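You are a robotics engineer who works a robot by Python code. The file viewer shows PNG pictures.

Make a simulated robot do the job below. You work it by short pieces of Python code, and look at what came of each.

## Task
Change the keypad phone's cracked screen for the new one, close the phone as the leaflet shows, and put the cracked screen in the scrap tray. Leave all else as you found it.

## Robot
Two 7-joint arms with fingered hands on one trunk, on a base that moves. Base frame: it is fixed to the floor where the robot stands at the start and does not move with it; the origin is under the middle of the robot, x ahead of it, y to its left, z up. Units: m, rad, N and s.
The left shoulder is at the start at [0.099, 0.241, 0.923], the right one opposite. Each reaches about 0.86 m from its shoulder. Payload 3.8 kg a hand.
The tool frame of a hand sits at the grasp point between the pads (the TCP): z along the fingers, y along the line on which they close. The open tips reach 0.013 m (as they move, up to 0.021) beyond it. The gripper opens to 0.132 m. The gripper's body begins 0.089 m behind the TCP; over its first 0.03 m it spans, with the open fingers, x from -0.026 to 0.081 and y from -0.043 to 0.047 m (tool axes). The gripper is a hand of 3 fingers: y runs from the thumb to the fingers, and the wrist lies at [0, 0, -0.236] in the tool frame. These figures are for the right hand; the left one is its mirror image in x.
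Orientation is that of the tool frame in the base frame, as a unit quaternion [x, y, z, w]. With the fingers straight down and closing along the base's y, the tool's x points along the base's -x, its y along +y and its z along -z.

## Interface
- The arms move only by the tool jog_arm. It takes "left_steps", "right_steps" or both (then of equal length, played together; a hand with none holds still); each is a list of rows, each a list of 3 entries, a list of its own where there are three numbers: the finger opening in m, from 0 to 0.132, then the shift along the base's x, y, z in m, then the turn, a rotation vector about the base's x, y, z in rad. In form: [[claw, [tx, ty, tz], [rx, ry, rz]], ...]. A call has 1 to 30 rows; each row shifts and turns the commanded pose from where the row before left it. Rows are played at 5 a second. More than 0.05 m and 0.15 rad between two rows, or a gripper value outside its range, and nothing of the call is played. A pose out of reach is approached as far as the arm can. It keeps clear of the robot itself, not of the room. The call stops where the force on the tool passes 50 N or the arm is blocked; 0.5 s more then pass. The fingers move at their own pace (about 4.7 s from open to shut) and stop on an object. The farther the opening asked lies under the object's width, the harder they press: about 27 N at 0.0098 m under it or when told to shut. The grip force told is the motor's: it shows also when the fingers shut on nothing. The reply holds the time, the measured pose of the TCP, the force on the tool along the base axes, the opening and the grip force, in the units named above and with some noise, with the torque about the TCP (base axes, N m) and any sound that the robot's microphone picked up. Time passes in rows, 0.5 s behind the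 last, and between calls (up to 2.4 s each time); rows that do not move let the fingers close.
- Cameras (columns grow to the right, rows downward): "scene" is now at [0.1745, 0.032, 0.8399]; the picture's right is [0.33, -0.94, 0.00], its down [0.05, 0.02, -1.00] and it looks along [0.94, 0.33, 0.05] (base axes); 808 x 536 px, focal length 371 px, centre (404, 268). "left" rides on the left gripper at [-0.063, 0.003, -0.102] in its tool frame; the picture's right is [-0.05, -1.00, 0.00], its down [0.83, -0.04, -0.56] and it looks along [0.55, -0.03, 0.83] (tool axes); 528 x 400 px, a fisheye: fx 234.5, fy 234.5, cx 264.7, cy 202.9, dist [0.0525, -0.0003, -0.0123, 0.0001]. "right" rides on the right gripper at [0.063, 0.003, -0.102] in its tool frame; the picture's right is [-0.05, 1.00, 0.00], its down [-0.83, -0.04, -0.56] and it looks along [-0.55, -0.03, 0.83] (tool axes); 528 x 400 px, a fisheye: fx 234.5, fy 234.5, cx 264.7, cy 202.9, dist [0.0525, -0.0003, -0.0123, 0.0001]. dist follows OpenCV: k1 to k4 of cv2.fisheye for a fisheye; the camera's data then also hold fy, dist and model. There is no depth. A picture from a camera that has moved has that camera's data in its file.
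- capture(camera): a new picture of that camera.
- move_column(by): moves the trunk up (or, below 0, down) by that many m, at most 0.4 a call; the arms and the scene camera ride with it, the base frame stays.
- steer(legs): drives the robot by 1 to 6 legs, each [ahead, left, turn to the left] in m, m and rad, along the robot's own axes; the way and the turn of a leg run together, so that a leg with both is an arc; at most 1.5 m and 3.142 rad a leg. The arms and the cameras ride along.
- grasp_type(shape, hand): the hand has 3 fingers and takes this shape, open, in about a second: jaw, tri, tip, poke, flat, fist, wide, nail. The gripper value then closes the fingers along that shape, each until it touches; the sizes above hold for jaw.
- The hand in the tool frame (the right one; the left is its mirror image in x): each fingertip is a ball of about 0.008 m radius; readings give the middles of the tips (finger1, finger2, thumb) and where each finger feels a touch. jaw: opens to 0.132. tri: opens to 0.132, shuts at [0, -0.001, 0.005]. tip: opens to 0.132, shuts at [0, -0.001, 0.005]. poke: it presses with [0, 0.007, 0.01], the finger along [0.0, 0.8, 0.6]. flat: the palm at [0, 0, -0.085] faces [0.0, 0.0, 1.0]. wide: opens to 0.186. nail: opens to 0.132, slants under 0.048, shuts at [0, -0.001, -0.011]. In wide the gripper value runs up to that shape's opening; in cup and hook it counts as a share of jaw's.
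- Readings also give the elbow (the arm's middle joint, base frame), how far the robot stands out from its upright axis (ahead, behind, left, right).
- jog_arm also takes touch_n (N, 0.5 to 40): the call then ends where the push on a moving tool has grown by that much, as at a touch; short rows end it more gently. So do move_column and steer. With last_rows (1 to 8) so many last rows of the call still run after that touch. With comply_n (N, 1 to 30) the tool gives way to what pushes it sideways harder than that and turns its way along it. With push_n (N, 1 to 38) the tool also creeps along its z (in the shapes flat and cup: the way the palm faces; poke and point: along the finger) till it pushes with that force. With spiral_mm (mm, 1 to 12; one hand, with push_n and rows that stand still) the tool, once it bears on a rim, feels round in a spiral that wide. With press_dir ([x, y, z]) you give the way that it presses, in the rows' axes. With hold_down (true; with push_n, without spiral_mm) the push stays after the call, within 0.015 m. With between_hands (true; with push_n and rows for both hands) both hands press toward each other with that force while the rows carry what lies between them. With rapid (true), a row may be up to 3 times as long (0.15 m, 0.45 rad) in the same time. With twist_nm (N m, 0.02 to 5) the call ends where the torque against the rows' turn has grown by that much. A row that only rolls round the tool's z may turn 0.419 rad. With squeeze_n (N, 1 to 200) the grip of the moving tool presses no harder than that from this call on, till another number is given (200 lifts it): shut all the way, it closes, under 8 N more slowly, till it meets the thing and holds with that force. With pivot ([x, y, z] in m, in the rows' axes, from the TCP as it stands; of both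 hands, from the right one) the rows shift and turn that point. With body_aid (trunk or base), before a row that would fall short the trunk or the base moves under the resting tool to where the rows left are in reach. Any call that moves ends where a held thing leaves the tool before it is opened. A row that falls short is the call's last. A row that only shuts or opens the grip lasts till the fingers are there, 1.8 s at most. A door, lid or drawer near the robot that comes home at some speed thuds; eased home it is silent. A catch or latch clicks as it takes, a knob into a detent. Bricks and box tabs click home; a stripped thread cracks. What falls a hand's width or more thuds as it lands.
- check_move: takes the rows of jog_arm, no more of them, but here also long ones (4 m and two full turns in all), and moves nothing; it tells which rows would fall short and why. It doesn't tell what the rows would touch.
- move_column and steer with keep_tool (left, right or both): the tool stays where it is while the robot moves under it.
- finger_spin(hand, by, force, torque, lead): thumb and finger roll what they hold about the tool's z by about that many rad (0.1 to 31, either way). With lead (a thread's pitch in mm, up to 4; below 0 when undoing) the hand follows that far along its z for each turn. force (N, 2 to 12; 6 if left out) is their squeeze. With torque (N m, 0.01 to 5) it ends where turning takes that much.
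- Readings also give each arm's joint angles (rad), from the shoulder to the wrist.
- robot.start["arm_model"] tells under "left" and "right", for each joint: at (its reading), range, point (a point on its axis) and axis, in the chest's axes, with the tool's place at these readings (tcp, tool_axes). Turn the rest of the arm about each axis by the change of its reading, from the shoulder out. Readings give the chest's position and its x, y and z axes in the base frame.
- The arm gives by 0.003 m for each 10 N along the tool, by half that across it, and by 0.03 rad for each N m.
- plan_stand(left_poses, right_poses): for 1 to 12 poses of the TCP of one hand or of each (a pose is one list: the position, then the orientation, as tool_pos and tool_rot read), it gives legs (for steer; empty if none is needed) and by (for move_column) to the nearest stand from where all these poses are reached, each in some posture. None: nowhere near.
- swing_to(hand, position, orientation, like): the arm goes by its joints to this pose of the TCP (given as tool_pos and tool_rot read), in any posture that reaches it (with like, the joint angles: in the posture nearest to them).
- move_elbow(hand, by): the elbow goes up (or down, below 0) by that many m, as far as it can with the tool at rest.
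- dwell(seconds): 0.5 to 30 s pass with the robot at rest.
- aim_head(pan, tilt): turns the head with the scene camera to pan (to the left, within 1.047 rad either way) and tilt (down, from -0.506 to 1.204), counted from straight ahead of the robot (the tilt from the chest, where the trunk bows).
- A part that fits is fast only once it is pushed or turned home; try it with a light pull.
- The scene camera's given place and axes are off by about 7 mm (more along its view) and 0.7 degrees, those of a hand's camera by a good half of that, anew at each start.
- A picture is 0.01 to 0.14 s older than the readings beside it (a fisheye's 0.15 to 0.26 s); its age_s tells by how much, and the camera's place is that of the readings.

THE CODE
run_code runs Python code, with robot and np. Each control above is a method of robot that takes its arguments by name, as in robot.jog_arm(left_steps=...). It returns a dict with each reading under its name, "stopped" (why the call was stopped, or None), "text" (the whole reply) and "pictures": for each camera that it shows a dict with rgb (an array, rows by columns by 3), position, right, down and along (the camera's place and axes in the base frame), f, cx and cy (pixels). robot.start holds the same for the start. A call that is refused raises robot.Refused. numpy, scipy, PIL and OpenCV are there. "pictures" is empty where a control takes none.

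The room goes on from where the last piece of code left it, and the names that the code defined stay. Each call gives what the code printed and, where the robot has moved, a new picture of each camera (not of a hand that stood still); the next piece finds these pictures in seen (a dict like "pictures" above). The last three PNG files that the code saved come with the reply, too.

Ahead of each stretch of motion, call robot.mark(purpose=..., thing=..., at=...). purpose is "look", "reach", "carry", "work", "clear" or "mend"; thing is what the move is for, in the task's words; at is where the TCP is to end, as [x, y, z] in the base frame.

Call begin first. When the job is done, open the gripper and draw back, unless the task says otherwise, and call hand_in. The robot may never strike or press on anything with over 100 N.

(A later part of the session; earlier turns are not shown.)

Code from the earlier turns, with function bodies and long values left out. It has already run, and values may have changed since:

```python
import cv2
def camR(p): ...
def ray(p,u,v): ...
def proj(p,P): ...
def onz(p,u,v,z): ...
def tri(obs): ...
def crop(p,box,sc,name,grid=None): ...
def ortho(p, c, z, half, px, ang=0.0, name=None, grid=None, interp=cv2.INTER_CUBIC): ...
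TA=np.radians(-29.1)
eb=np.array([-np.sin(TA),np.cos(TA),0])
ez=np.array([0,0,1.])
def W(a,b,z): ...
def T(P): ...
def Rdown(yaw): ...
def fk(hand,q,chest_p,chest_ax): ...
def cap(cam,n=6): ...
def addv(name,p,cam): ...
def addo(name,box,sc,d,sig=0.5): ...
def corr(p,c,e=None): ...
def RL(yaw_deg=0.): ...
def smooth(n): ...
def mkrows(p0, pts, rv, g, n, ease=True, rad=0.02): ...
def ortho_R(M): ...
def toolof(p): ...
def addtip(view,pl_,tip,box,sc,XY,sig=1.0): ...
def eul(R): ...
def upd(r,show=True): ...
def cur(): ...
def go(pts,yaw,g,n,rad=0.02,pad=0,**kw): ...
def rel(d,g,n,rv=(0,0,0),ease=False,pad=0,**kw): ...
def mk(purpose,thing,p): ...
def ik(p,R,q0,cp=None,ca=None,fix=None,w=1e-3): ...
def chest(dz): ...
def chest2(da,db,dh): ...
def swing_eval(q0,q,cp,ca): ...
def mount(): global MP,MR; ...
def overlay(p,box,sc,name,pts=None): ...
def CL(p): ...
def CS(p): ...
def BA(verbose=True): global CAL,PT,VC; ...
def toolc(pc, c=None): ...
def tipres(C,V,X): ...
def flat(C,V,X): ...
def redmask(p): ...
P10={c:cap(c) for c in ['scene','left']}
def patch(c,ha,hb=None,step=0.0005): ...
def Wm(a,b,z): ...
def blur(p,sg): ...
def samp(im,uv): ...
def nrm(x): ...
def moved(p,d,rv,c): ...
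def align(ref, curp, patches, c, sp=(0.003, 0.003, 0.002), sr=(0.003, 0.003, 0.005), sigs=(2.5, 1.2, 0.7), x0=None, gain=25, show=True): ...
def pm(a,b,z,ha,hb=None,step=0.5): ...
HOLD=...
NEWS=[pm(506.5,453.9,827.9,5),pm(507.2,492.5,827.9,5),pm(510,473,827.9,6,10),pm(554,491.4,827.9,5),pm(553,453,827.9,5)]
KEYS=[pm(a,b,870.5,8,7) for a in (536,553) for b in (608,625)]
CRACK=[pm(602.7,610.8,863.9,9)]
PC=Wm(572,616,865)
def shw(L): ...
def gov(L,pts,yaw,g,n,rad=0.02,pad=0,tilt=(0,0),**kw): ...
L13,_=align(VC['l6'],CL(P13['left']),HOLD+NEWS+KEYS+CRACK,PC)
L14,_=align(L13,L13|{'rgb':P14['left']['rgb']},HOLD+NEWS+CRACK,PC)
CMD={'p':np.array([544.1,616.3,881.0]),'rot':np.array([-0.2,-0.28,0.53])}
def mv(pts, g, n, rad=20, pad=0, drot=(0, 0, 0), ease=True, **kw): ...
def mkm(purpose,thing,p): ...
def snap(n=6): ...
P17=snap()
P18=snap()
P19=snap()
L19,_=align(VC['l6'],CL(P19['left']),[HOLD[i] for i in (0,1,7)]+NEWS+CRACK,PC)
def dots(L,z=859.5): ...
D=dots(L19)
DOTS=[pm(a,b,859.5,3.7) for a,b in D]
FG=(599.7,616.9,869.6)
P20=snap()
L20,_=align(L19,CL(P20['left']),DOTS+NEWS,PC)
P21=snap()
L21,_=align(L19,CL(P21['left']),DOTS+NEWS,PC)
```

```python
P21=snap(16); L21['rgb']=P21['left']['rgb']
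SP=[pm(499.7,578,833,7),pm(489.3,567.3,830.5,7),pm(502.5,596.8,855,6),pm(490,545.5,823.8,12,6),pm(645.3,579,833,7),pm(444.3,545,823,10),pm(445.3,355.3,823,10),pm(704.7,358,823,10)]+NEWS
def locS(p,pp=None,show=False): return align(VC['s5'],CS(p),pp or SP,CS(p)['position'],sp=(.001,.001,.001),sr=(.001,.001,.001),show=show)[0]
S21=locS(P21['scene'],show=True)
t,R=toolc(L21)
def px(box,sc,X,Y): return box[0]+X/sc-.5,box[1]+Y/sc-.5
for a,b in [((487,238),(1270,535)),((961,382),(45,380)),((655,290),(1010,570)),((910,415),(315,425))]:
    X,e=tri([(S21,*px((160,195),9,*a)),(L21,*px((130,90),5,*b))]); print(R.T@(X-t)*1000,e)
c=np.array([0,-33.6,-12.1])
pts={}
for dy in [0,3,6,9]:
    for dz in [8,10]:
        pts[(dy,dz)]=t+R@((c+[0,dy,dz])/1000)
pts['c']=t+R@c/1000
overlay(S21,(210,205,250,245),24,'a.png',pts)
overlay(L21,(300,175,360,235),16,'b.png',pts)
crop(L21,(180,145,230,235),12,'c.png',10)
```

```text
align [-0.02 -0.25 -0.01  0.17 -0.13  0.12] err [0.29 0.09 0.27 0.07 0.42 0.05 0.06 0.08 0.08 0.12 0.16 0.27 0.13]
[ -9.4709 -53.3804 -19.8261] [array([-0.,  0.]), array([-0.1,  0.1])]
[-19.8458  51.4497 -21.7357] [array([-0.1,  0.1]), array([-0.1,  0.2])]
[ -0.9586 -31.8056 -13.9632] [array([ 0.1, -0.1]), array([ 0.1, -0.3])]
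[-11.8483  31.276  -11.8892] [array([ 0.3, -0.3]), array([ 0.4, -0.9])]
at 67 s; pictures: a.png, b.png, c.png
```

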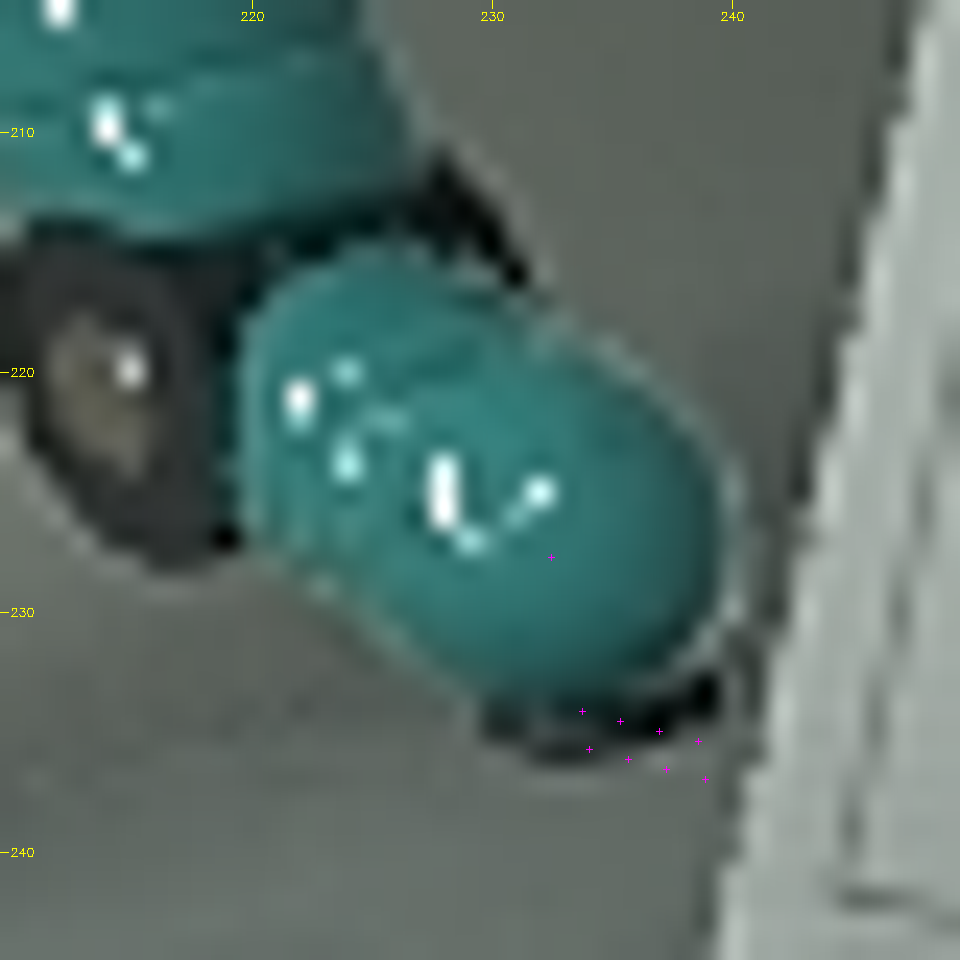

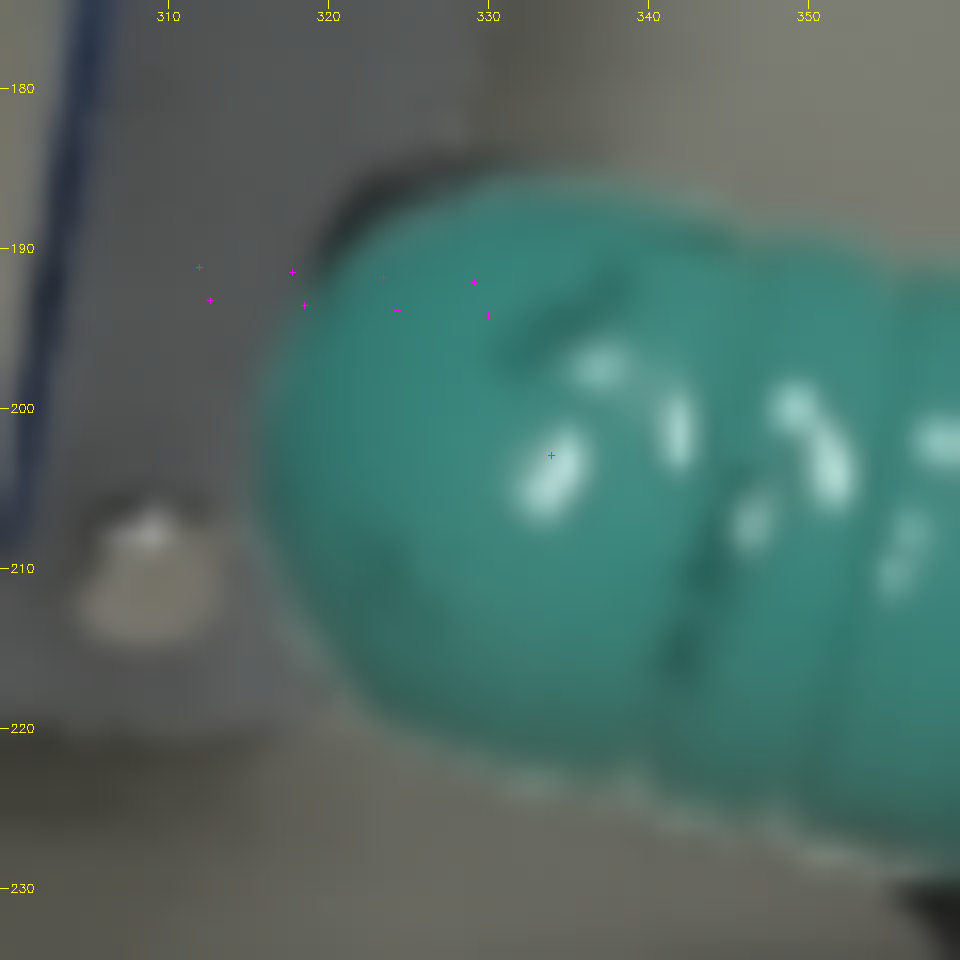

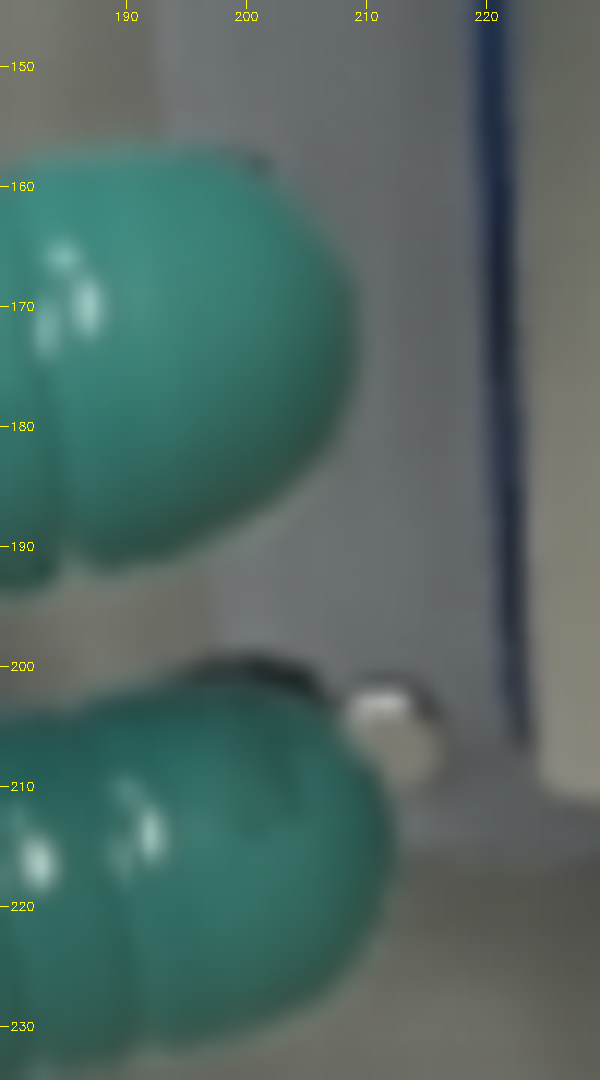

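```python
S17=locS(P17['scene'],show=True); S19=locS(P19['scene'],show=True)
def zscan(A,B,mkp,zs,sgA=0.7,sgB=0.7):
    ia=blur(A,sgA); ib=blur(B,sgB); o=[]
    for z in zs:
        P=mkp(z); o.append((nrm(samp(ia,proj(A,P)))*nrm(samp(ib,proj(B,P)))).sum())
    i=int(np.argmax(o)); return round(zs[i],2),round(o[i],3)
zs=np.arange(855,872,0.05)
print('pcb',zscan(L19,S17,lambda z:pm(546,616.4,z,19,16),zs,2),zscan(L19,S19,lambda z:pm(546,616.4,z,19,16),zs,2),zscan(L21,S21,lambda z:pm(546,616.4,z,19,16),zs,2))
print('crack',zscan(L19,S17,lambda z:pm(602.7,610.8,z,9),zs,2))
print('frame',zscan(L19,S17,lambda z:pm(583,616.8,z,5,21),zs,2))
S10=locS(P10['scene'])
print('keys',zscan(L13,S10,lambda z:pm(557,616.5,z,6,17),zs,2))
print('new',zscan(VC['l6'],S17,lambda z:pm(530,473,z,23,19),np.arange(822,832,.05),0.7,1))
def height(S,top,bot,z):
    X=onz(S,*top,z/1000); zz=np.arange(0,15,.05); e=[np.linalg.norm(proj(S,X-ez*h/1000)-bot) for h in zz]; return zz[int(np.argmin(e))]
b=(420,275)
print('rest2',height(VC['s2'],px(b,6,1226,524),px(b,6,1218,564),830.8),height(VC['s2'],px(b,6,1028,447),px(b,6,1025,489),830.8),'screen',height(VC['s2'],px(b,6,335,824),px(b,6,333,847),827.9))
crop(S17,(215,238,300,282),18,'a.png',10)
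crop(P10['left'],(355,110,450,215),10,'b.png',10)
crop(S21,(260,325,345,382),16,'c.png',10)
```

```text
align [-0.09 -0.23  0.    0.06 -0.12  0.19] err [0.4  0.13 0.28 0.1  0.61 0.11 0.1  0.1  0.07 0.09 0.1  0.12 0.16]
   align [ 0.03 -0.27  0.03  0.14 -0.03  0.25] err [0.3  0.09 0.26 0.07 0.48 0.05 0.06 0.08 0.09 0.12 0.17 0.25 0.13]
pcb (np.float64(859.6), np.float64(0.93)) (np.float64(859.65), np.float64(0.92)) (np.float64(859.65), np.float64(0.915))
crack (np.float64(863.8), np.float64(0.953))
frame (np.float64(865.45), np.float64(0.936))
keys (np.float64(870.65), np.float64(0.944))
new (np.float64(827.85), np.float64(0.98))
rest2 6.7 7.15 screen 3.6
at 67 s; pictures: a.png, b.png, c.png
```

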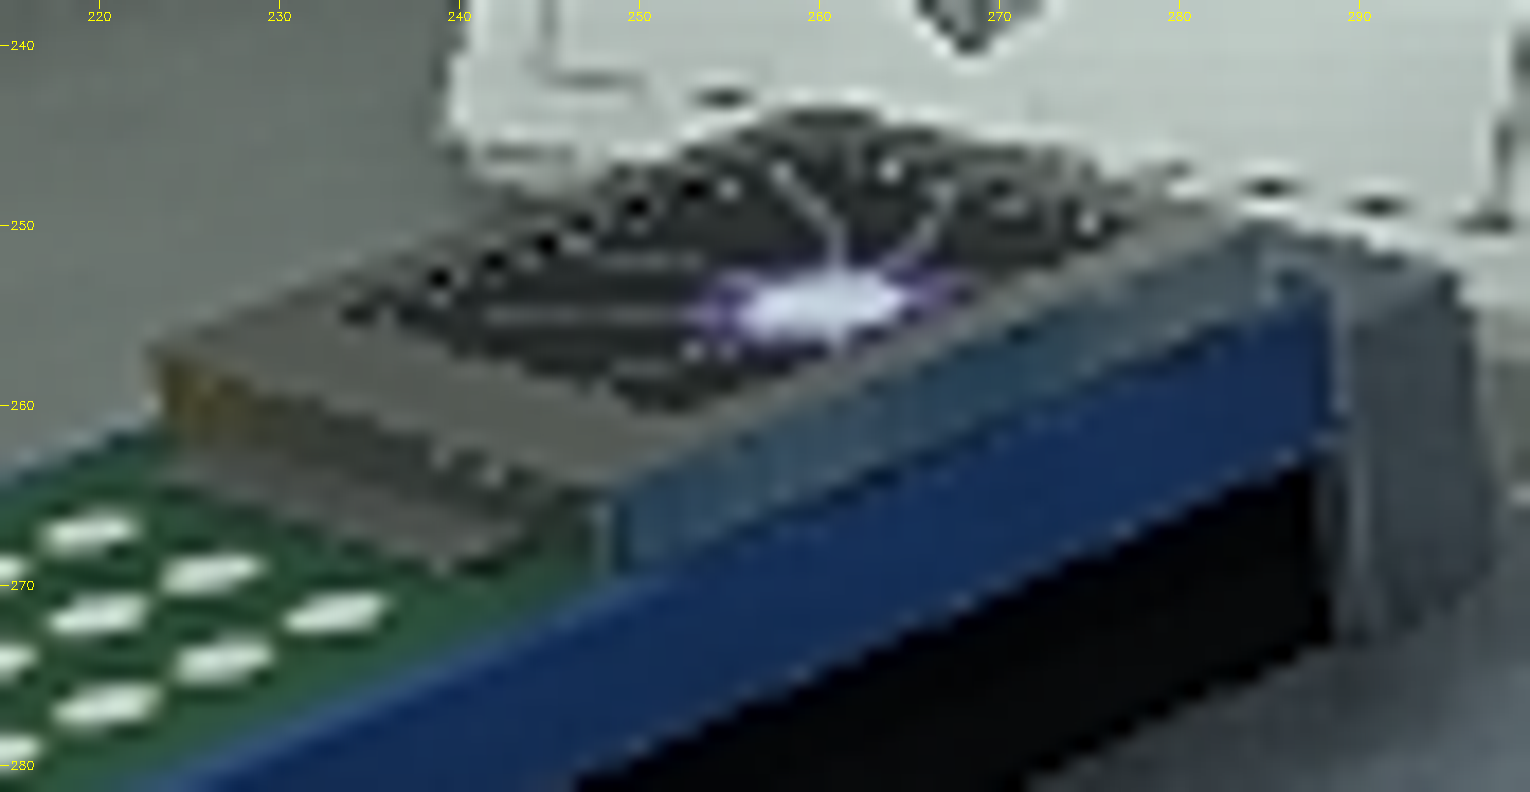

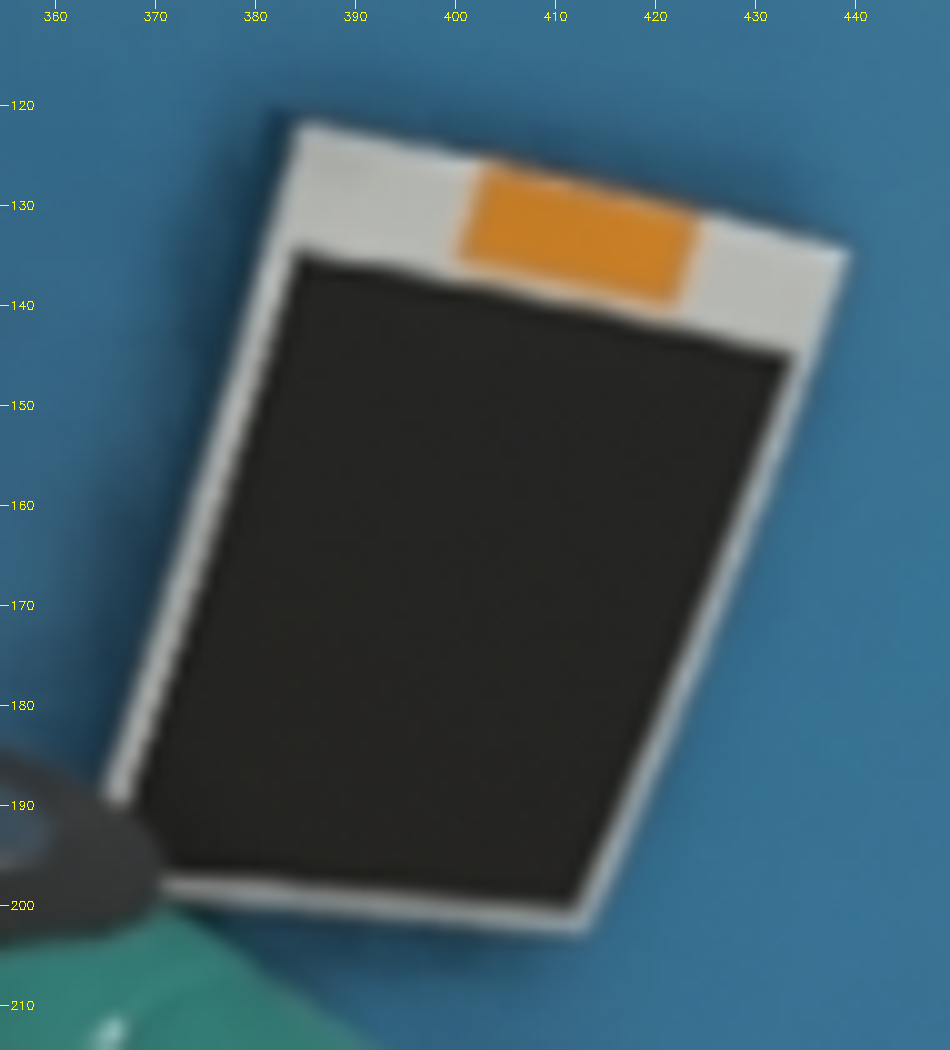

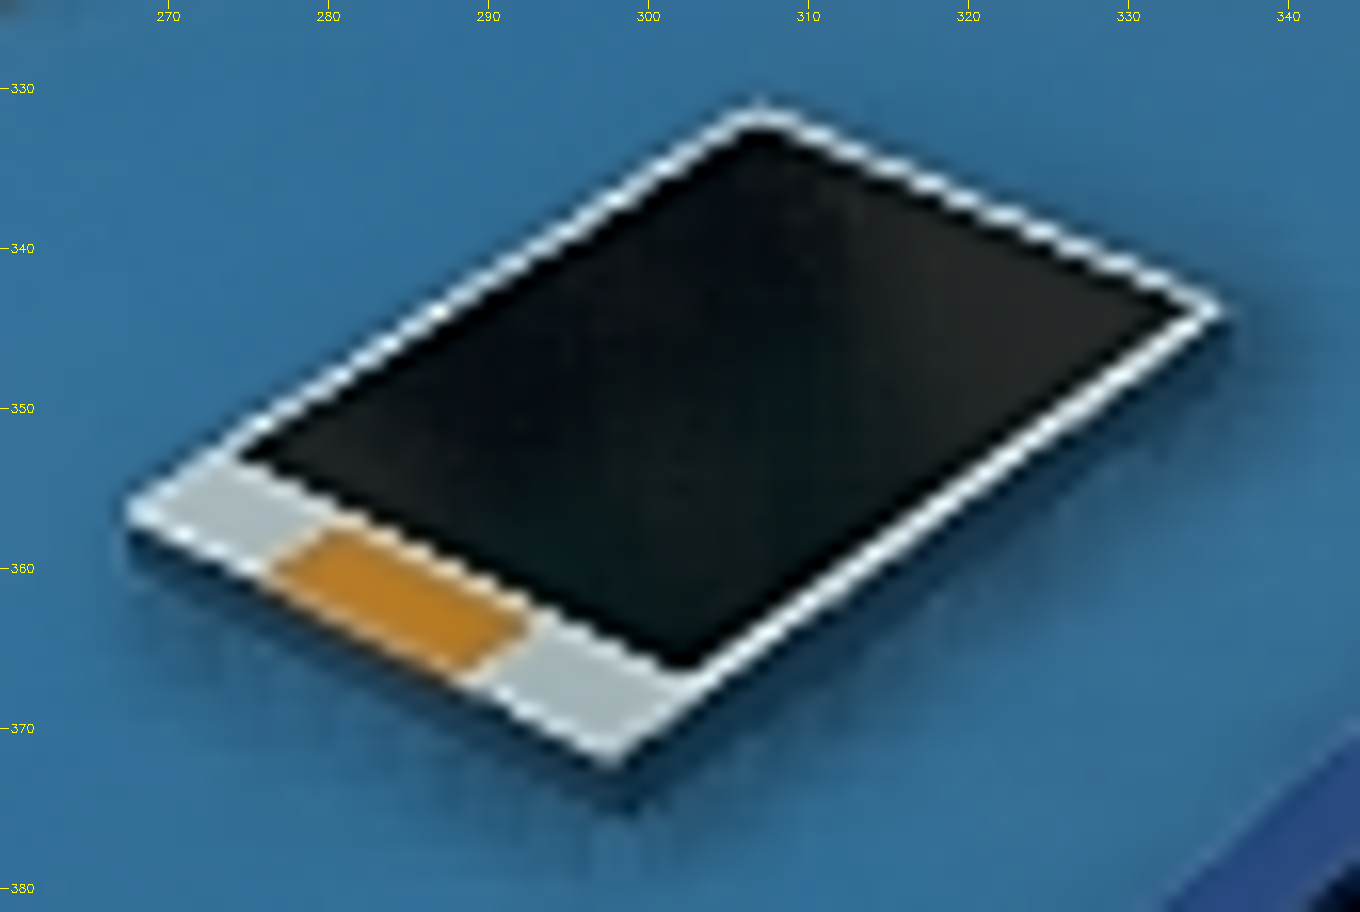

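```python
def setcmd(L):
    t,R=toolc(L); CMD['p']=T(t)*1000; CMD['rot']=eul(R)
setcmd(L21)
FG=(599.2,616.0,858.8)
mkm("reach","screen frame",FG)
r=mv([FG],0.048,6,pad=3,drot=(-1.6,-0.1,-0.1))
P22=snap(10)
L22,_=align(L19,CL(P22['left']),DOTS+NEWS,PC); shw(L22)
crop(P22['scene'],(195,215,315,295),12,'a.png',10)
ortho(L22,Wm(590,616.7,0),0.8655,0.06,0.0001,TA,'b.png',0.01);
```

```text
time_s: 69.3 | left_mean force: [0.17, -0.16, 0.08] | left_finger_gap: 0.0488 | left_gripper_force: 0.2 | left_fingertips: [[-0.0118, 0.0321, -0.0108], [0.0122, 0.031, -0.0104], [-0.0002, -0.0336, -0.0121]] | left_joint angles: [1.501, 1.571, -1.548, 1.765, -1.438, 1.155, 2.063]
  stopped: None tool(cam) [600.2 615.  859.8] read [599.6 615.2 860.1] rot [-1.03  0.12 -0.08] F [ 0.4  1.  -0.1] Tq [ 0.   -0.01  0.01] elbow [0.343 0.727 1.214]
   align [-1.37  0.96 -1.31 -0.54  0.58  1.95] err [0.08 0.06 0.07 0.06 0.07 0.07 0.05 0.07 0.06 0.07 0.07 0.06 0.05 0.05
 0.07 0.68 0.06 0.17 0.11 0.13]
   tool [598.78 616.06 858.5 ] [-1.06  0.15  0.04]
at 69 s; pictures: scene, left, a.png, b.png
```

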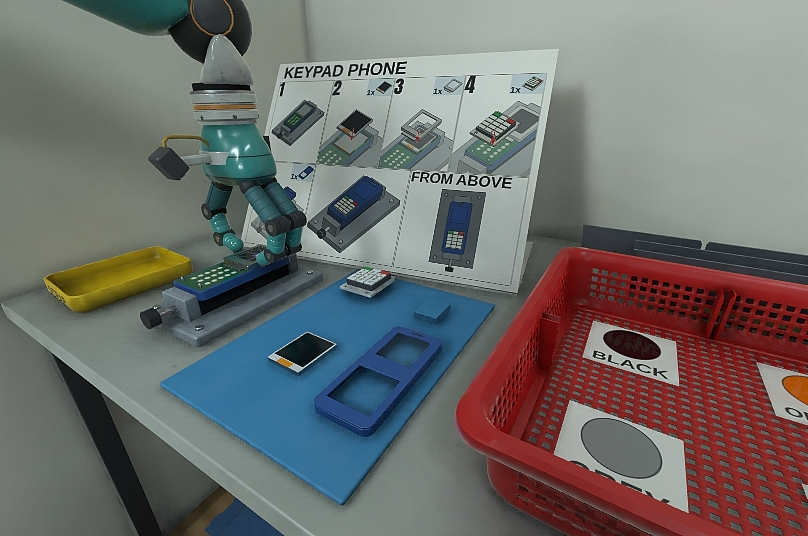

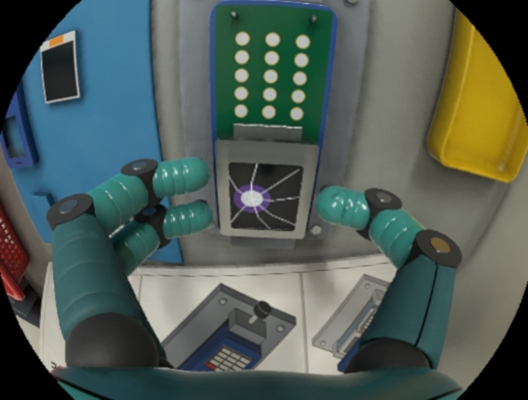

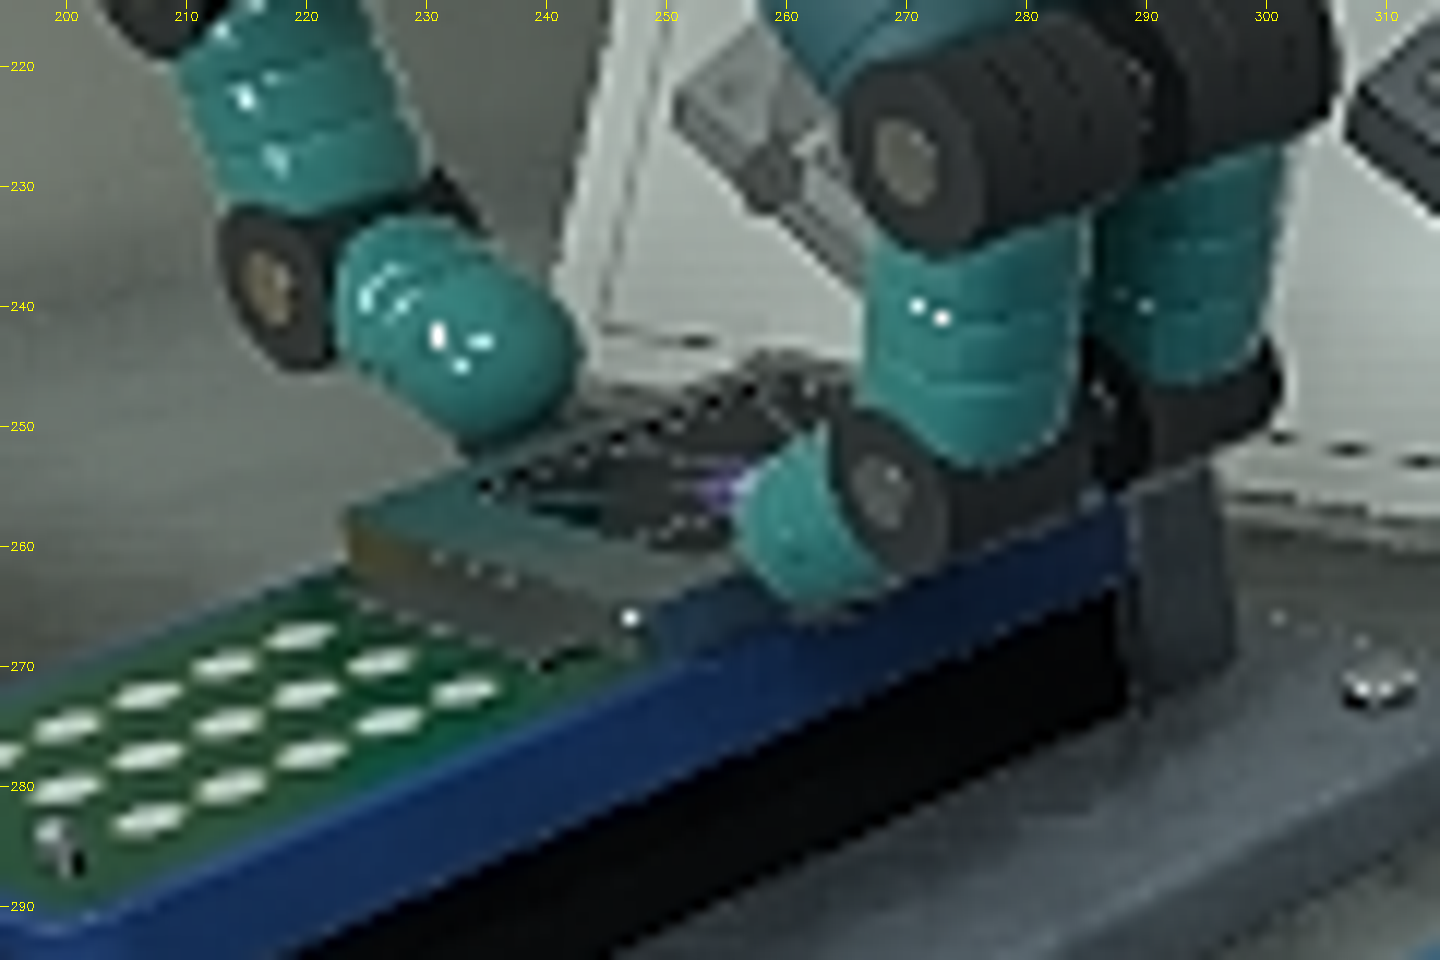

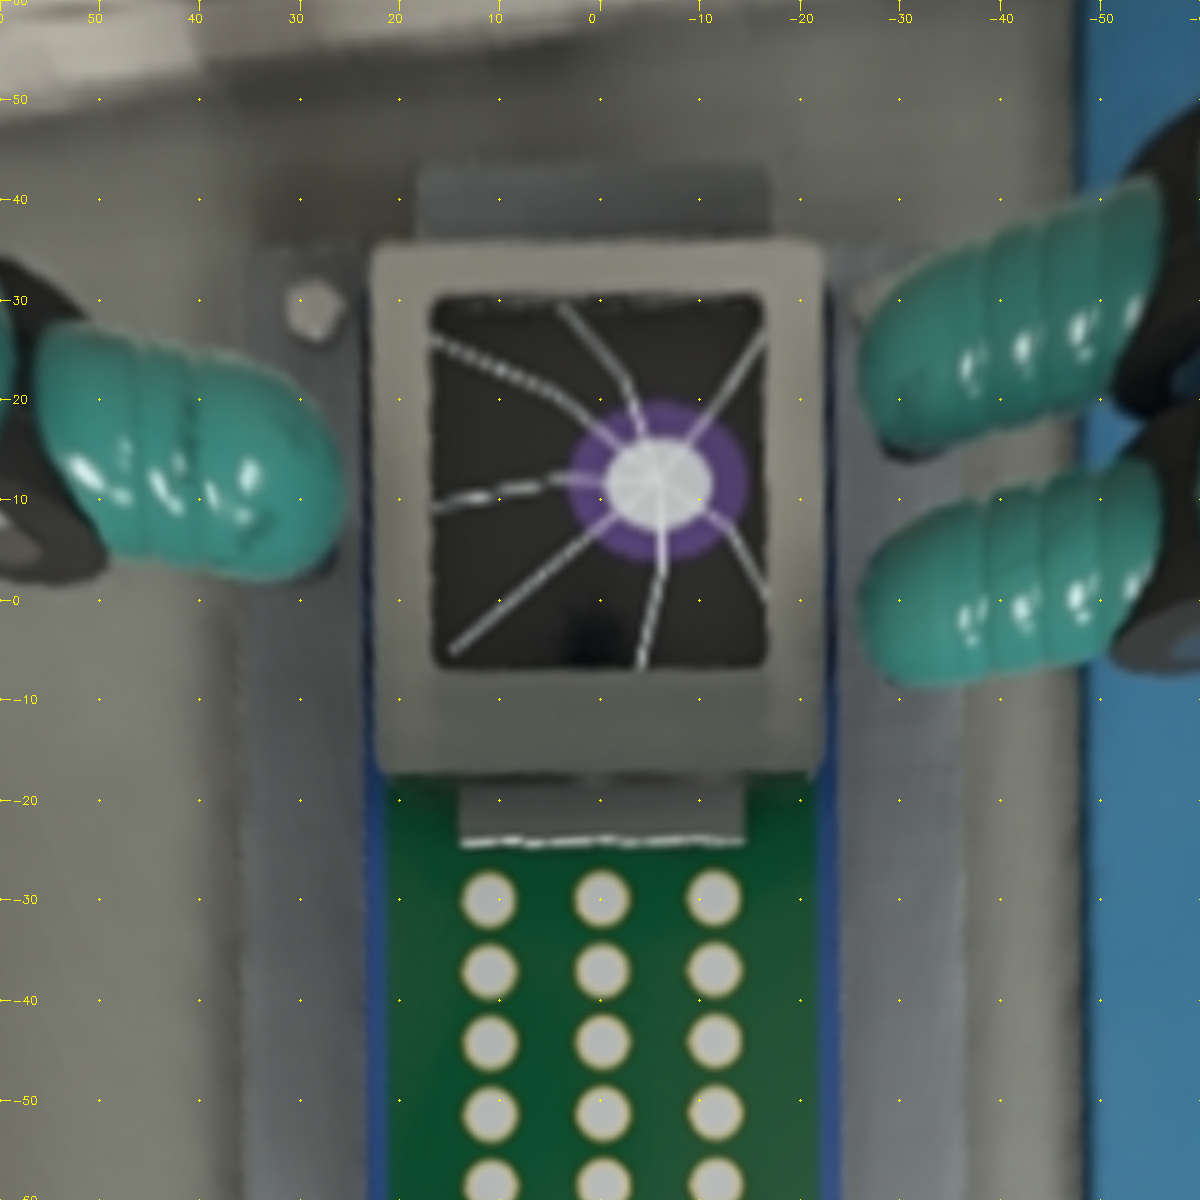

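```python
S22=locS(P22['scene'])
def onb(p,u,v,b):
    d=ray(p,u,v); return T(p['position']+d*(b/1000-p['position']@eb)/(d@eb))*1000
for b in [585,587,589]: print(onb(S22,*px((195,215),12,812,624),b))
for b in [643,645]: print(onb(S22,*px((195,215),12,470,455),b))
FG=(599.2,616.1,858.2)
r=mv([FG],0.034,1,pad=5,squeeze_n=6)
P23=snap(10)
L23,_=align(L19,CL(P23['left']),DOTS+NEWS[1:],PC); shw(L23)
crop(P23['scene'],(195,215,315,295),12,'a.png',10)
ortho(L23,Wm(590,616.7,0),0.8655,0.06,0.0001,TA,'b.png',0.01);
```

```text
[584.106  585.     861.9998]
[585.5243 587.     860.9979]
[586.9426 589.     859.996 ]
[590.3428 643.     864.6227]
[591.5818 645.     863.7837]
time_s: 71.1 | left_mean force: [1.11, 1.83, 2.23] | left_finger_gap: 0.0398 | left_gripper_force: 5.3 | left_fingertips: [[-0.0119, 0.0277, -0.0106], [0.0119, 0.0268, -0.0109], [-0.0001, -0.0291, -0.0117]] | left_touch: [[-0.0126, 0.0231, -0.0061], [0.0109, 0.0217, -0.0056], [0.0006, -0.0226, -0.0051]] | left_joint angles: [1.501, 1.571, -1.548, 1.763, -1.438, 1.155, 2.063]
  stopped: None tool(cam) [600.2 615.6 859.7] read [599.6 615.7 859.9] rot [-1.05  0.09 -0.05] F [0.5 2.  2.1] Tq [0.01 0.03 0.  ] elbow [0.343 0.727 1.214]
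   align [-1.4   0.92 -1.26 -0.63  1.23  2.07] err [0.07 0.06 0.07 0.06 0.07 0.07 0.05 0.07 0.06 0.07 0.06 0.06 0.06 0.06
 0.07 0.07 0.22 0.11 0.08]
   tool [598.83 616.6  858.36] [-1.08  0.16  0.07]
at 71 s; pictures: scene, left, a.png, b.png
```

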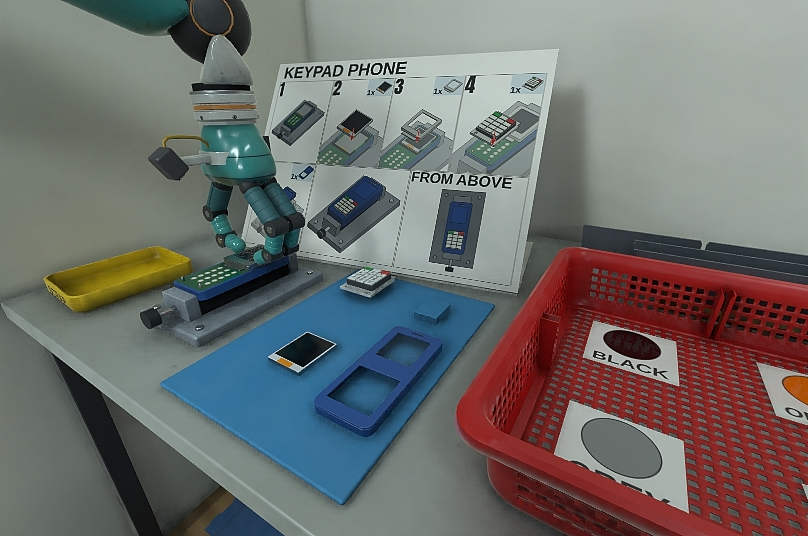

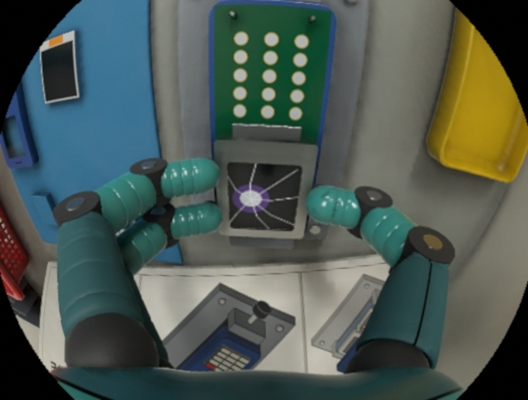

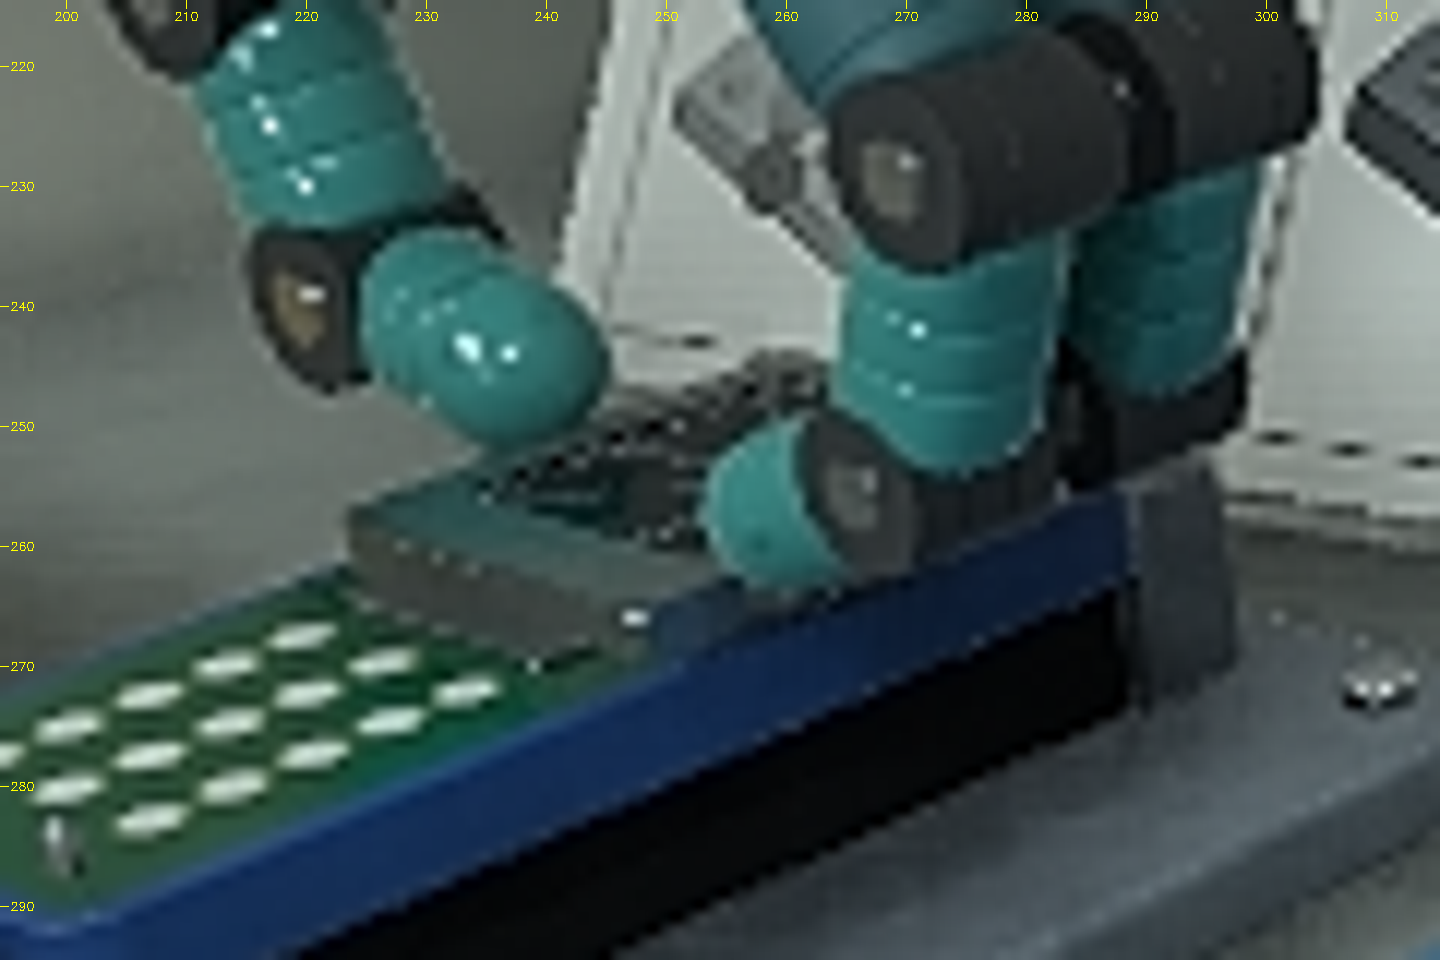

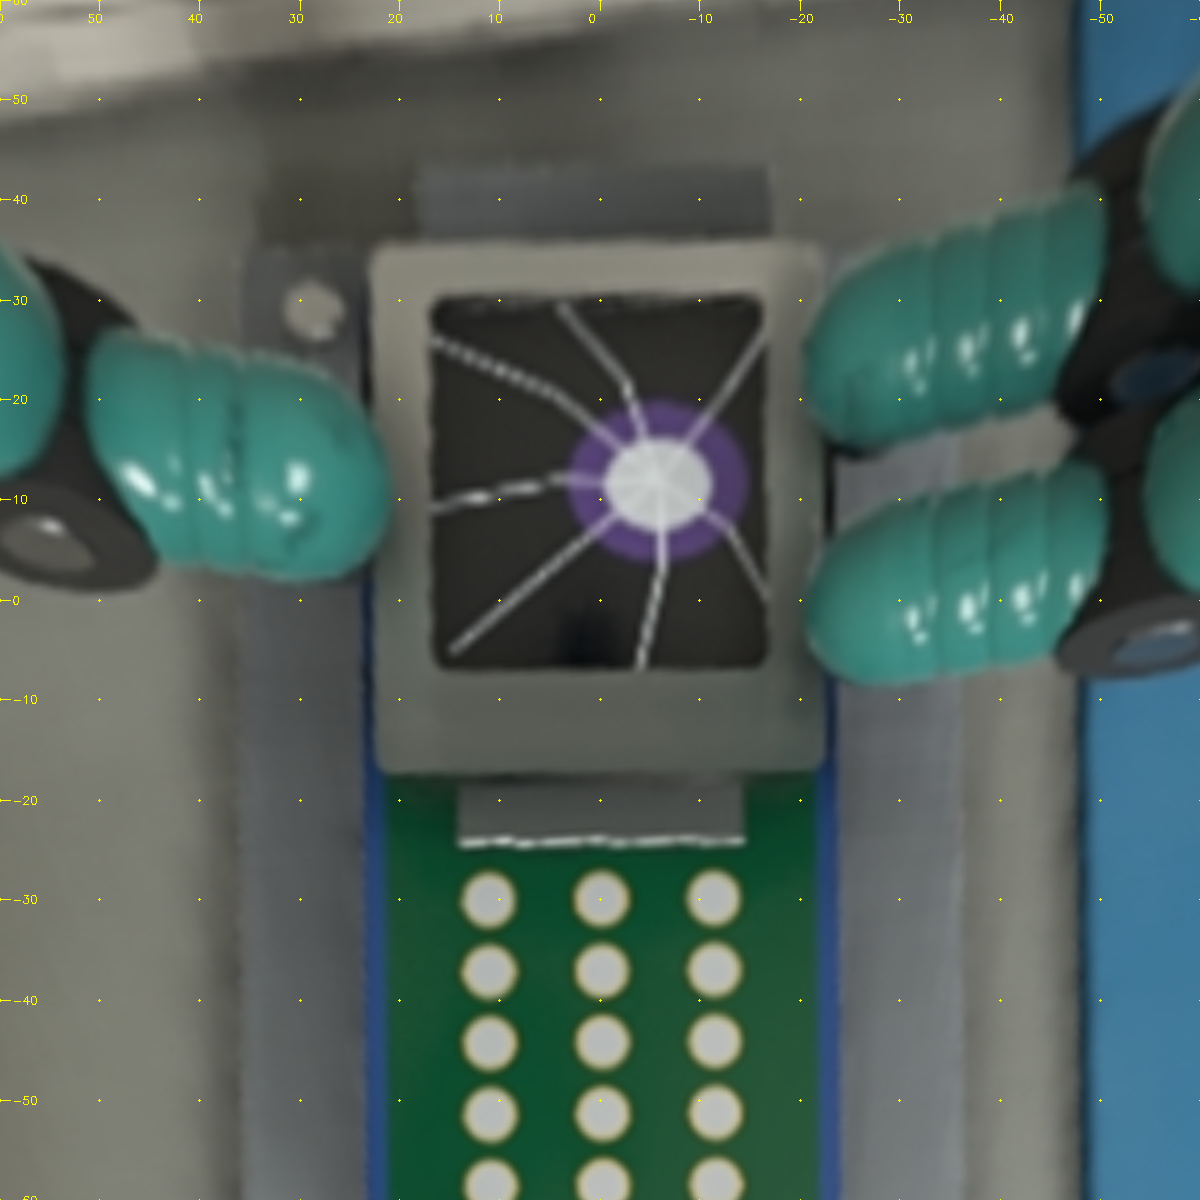

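```python
FRAME=[pm(a,b,865.5,3.2) for a in (583.3,620) for b in (600,633.5)]+[pm(625.5,b,865.5,2.8) for b in (596,617,638)]+[pm(583.3,622,865.5,3,5),pm(567.7,602.5,860.3,2.5),pm(567.7,630.5,860.3,2.5)]
FC=Wm(599.2,616.8,865.5)
mkm("work","screen frame",(599.2,616.6,860.4))
r=mv([(599.2,616.6,860.4)],0.032,3,pad=3,squeeze_n=10)
P24=snap(10)
L24,_=align(L23,CL(P24['left']),DOTS+NEWS[1:],PC); shw(L24)
F24,_=align(L22,L24,FRAME,FC,sr=(.03,.03,.03))
crop(P24['scene'],(195,215,315,295),12,'a.png',10)
ortho(L24,Wm(590,616.7,0),0.8655,0.06,0.0001,TA,'b.png',0.01);
```

```text
time_s: 72.8 | left_mean force: [0.75, 1.33, -0.06] | left_finger_gap: 0.0381 | left_gripper_force: 8.8 | left_fingertips: [[-0.0113, 0.0278, -0.011], [0.0119, 0.0268, -0.0109], [0.0002, -0.0287, -0.0118]] | left_touch: [[-0.0139, 0.0234, -0.0041], [0.0089, 0.0232, -0.0039], [0.0026, -0.0215, -0.0044]] | left_joint angles: [1.501, 1.574, -1.546, 1.763, -1.435, 1.157, 2.059]
  stopped: None tool(cam) [599.1 617.1 860.1] read [599.4 617.2 860.4] rot [-1.14  0.02  0.06] F [-0.7  1.6  0.5] Tq [-0.01  0.02  0.01] elbow [0.343 0.727 1.214]
   align [-0.33 -0.22 -0.61 -0.77  1.51  0.03] err [0.04 0.04 0.05 0.04 0.04 0.04 0.04 0.02 0.04 0.03 0.04 0.02 0.03 0.02
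 0.03 0.05 0.13 0.05 0.06]
   tool [598.73 616.83 859.47] [-1.18  0.11  0.06]
   align [-0.06 -0.03  0.05 -2.19  2.45 -2.22] err [0.58 0.13 0.35 0.11 0.3  0.04 0.12 0.12 0.1  0.23]
at 73 s; pictures: scene, a.png, b.png
```

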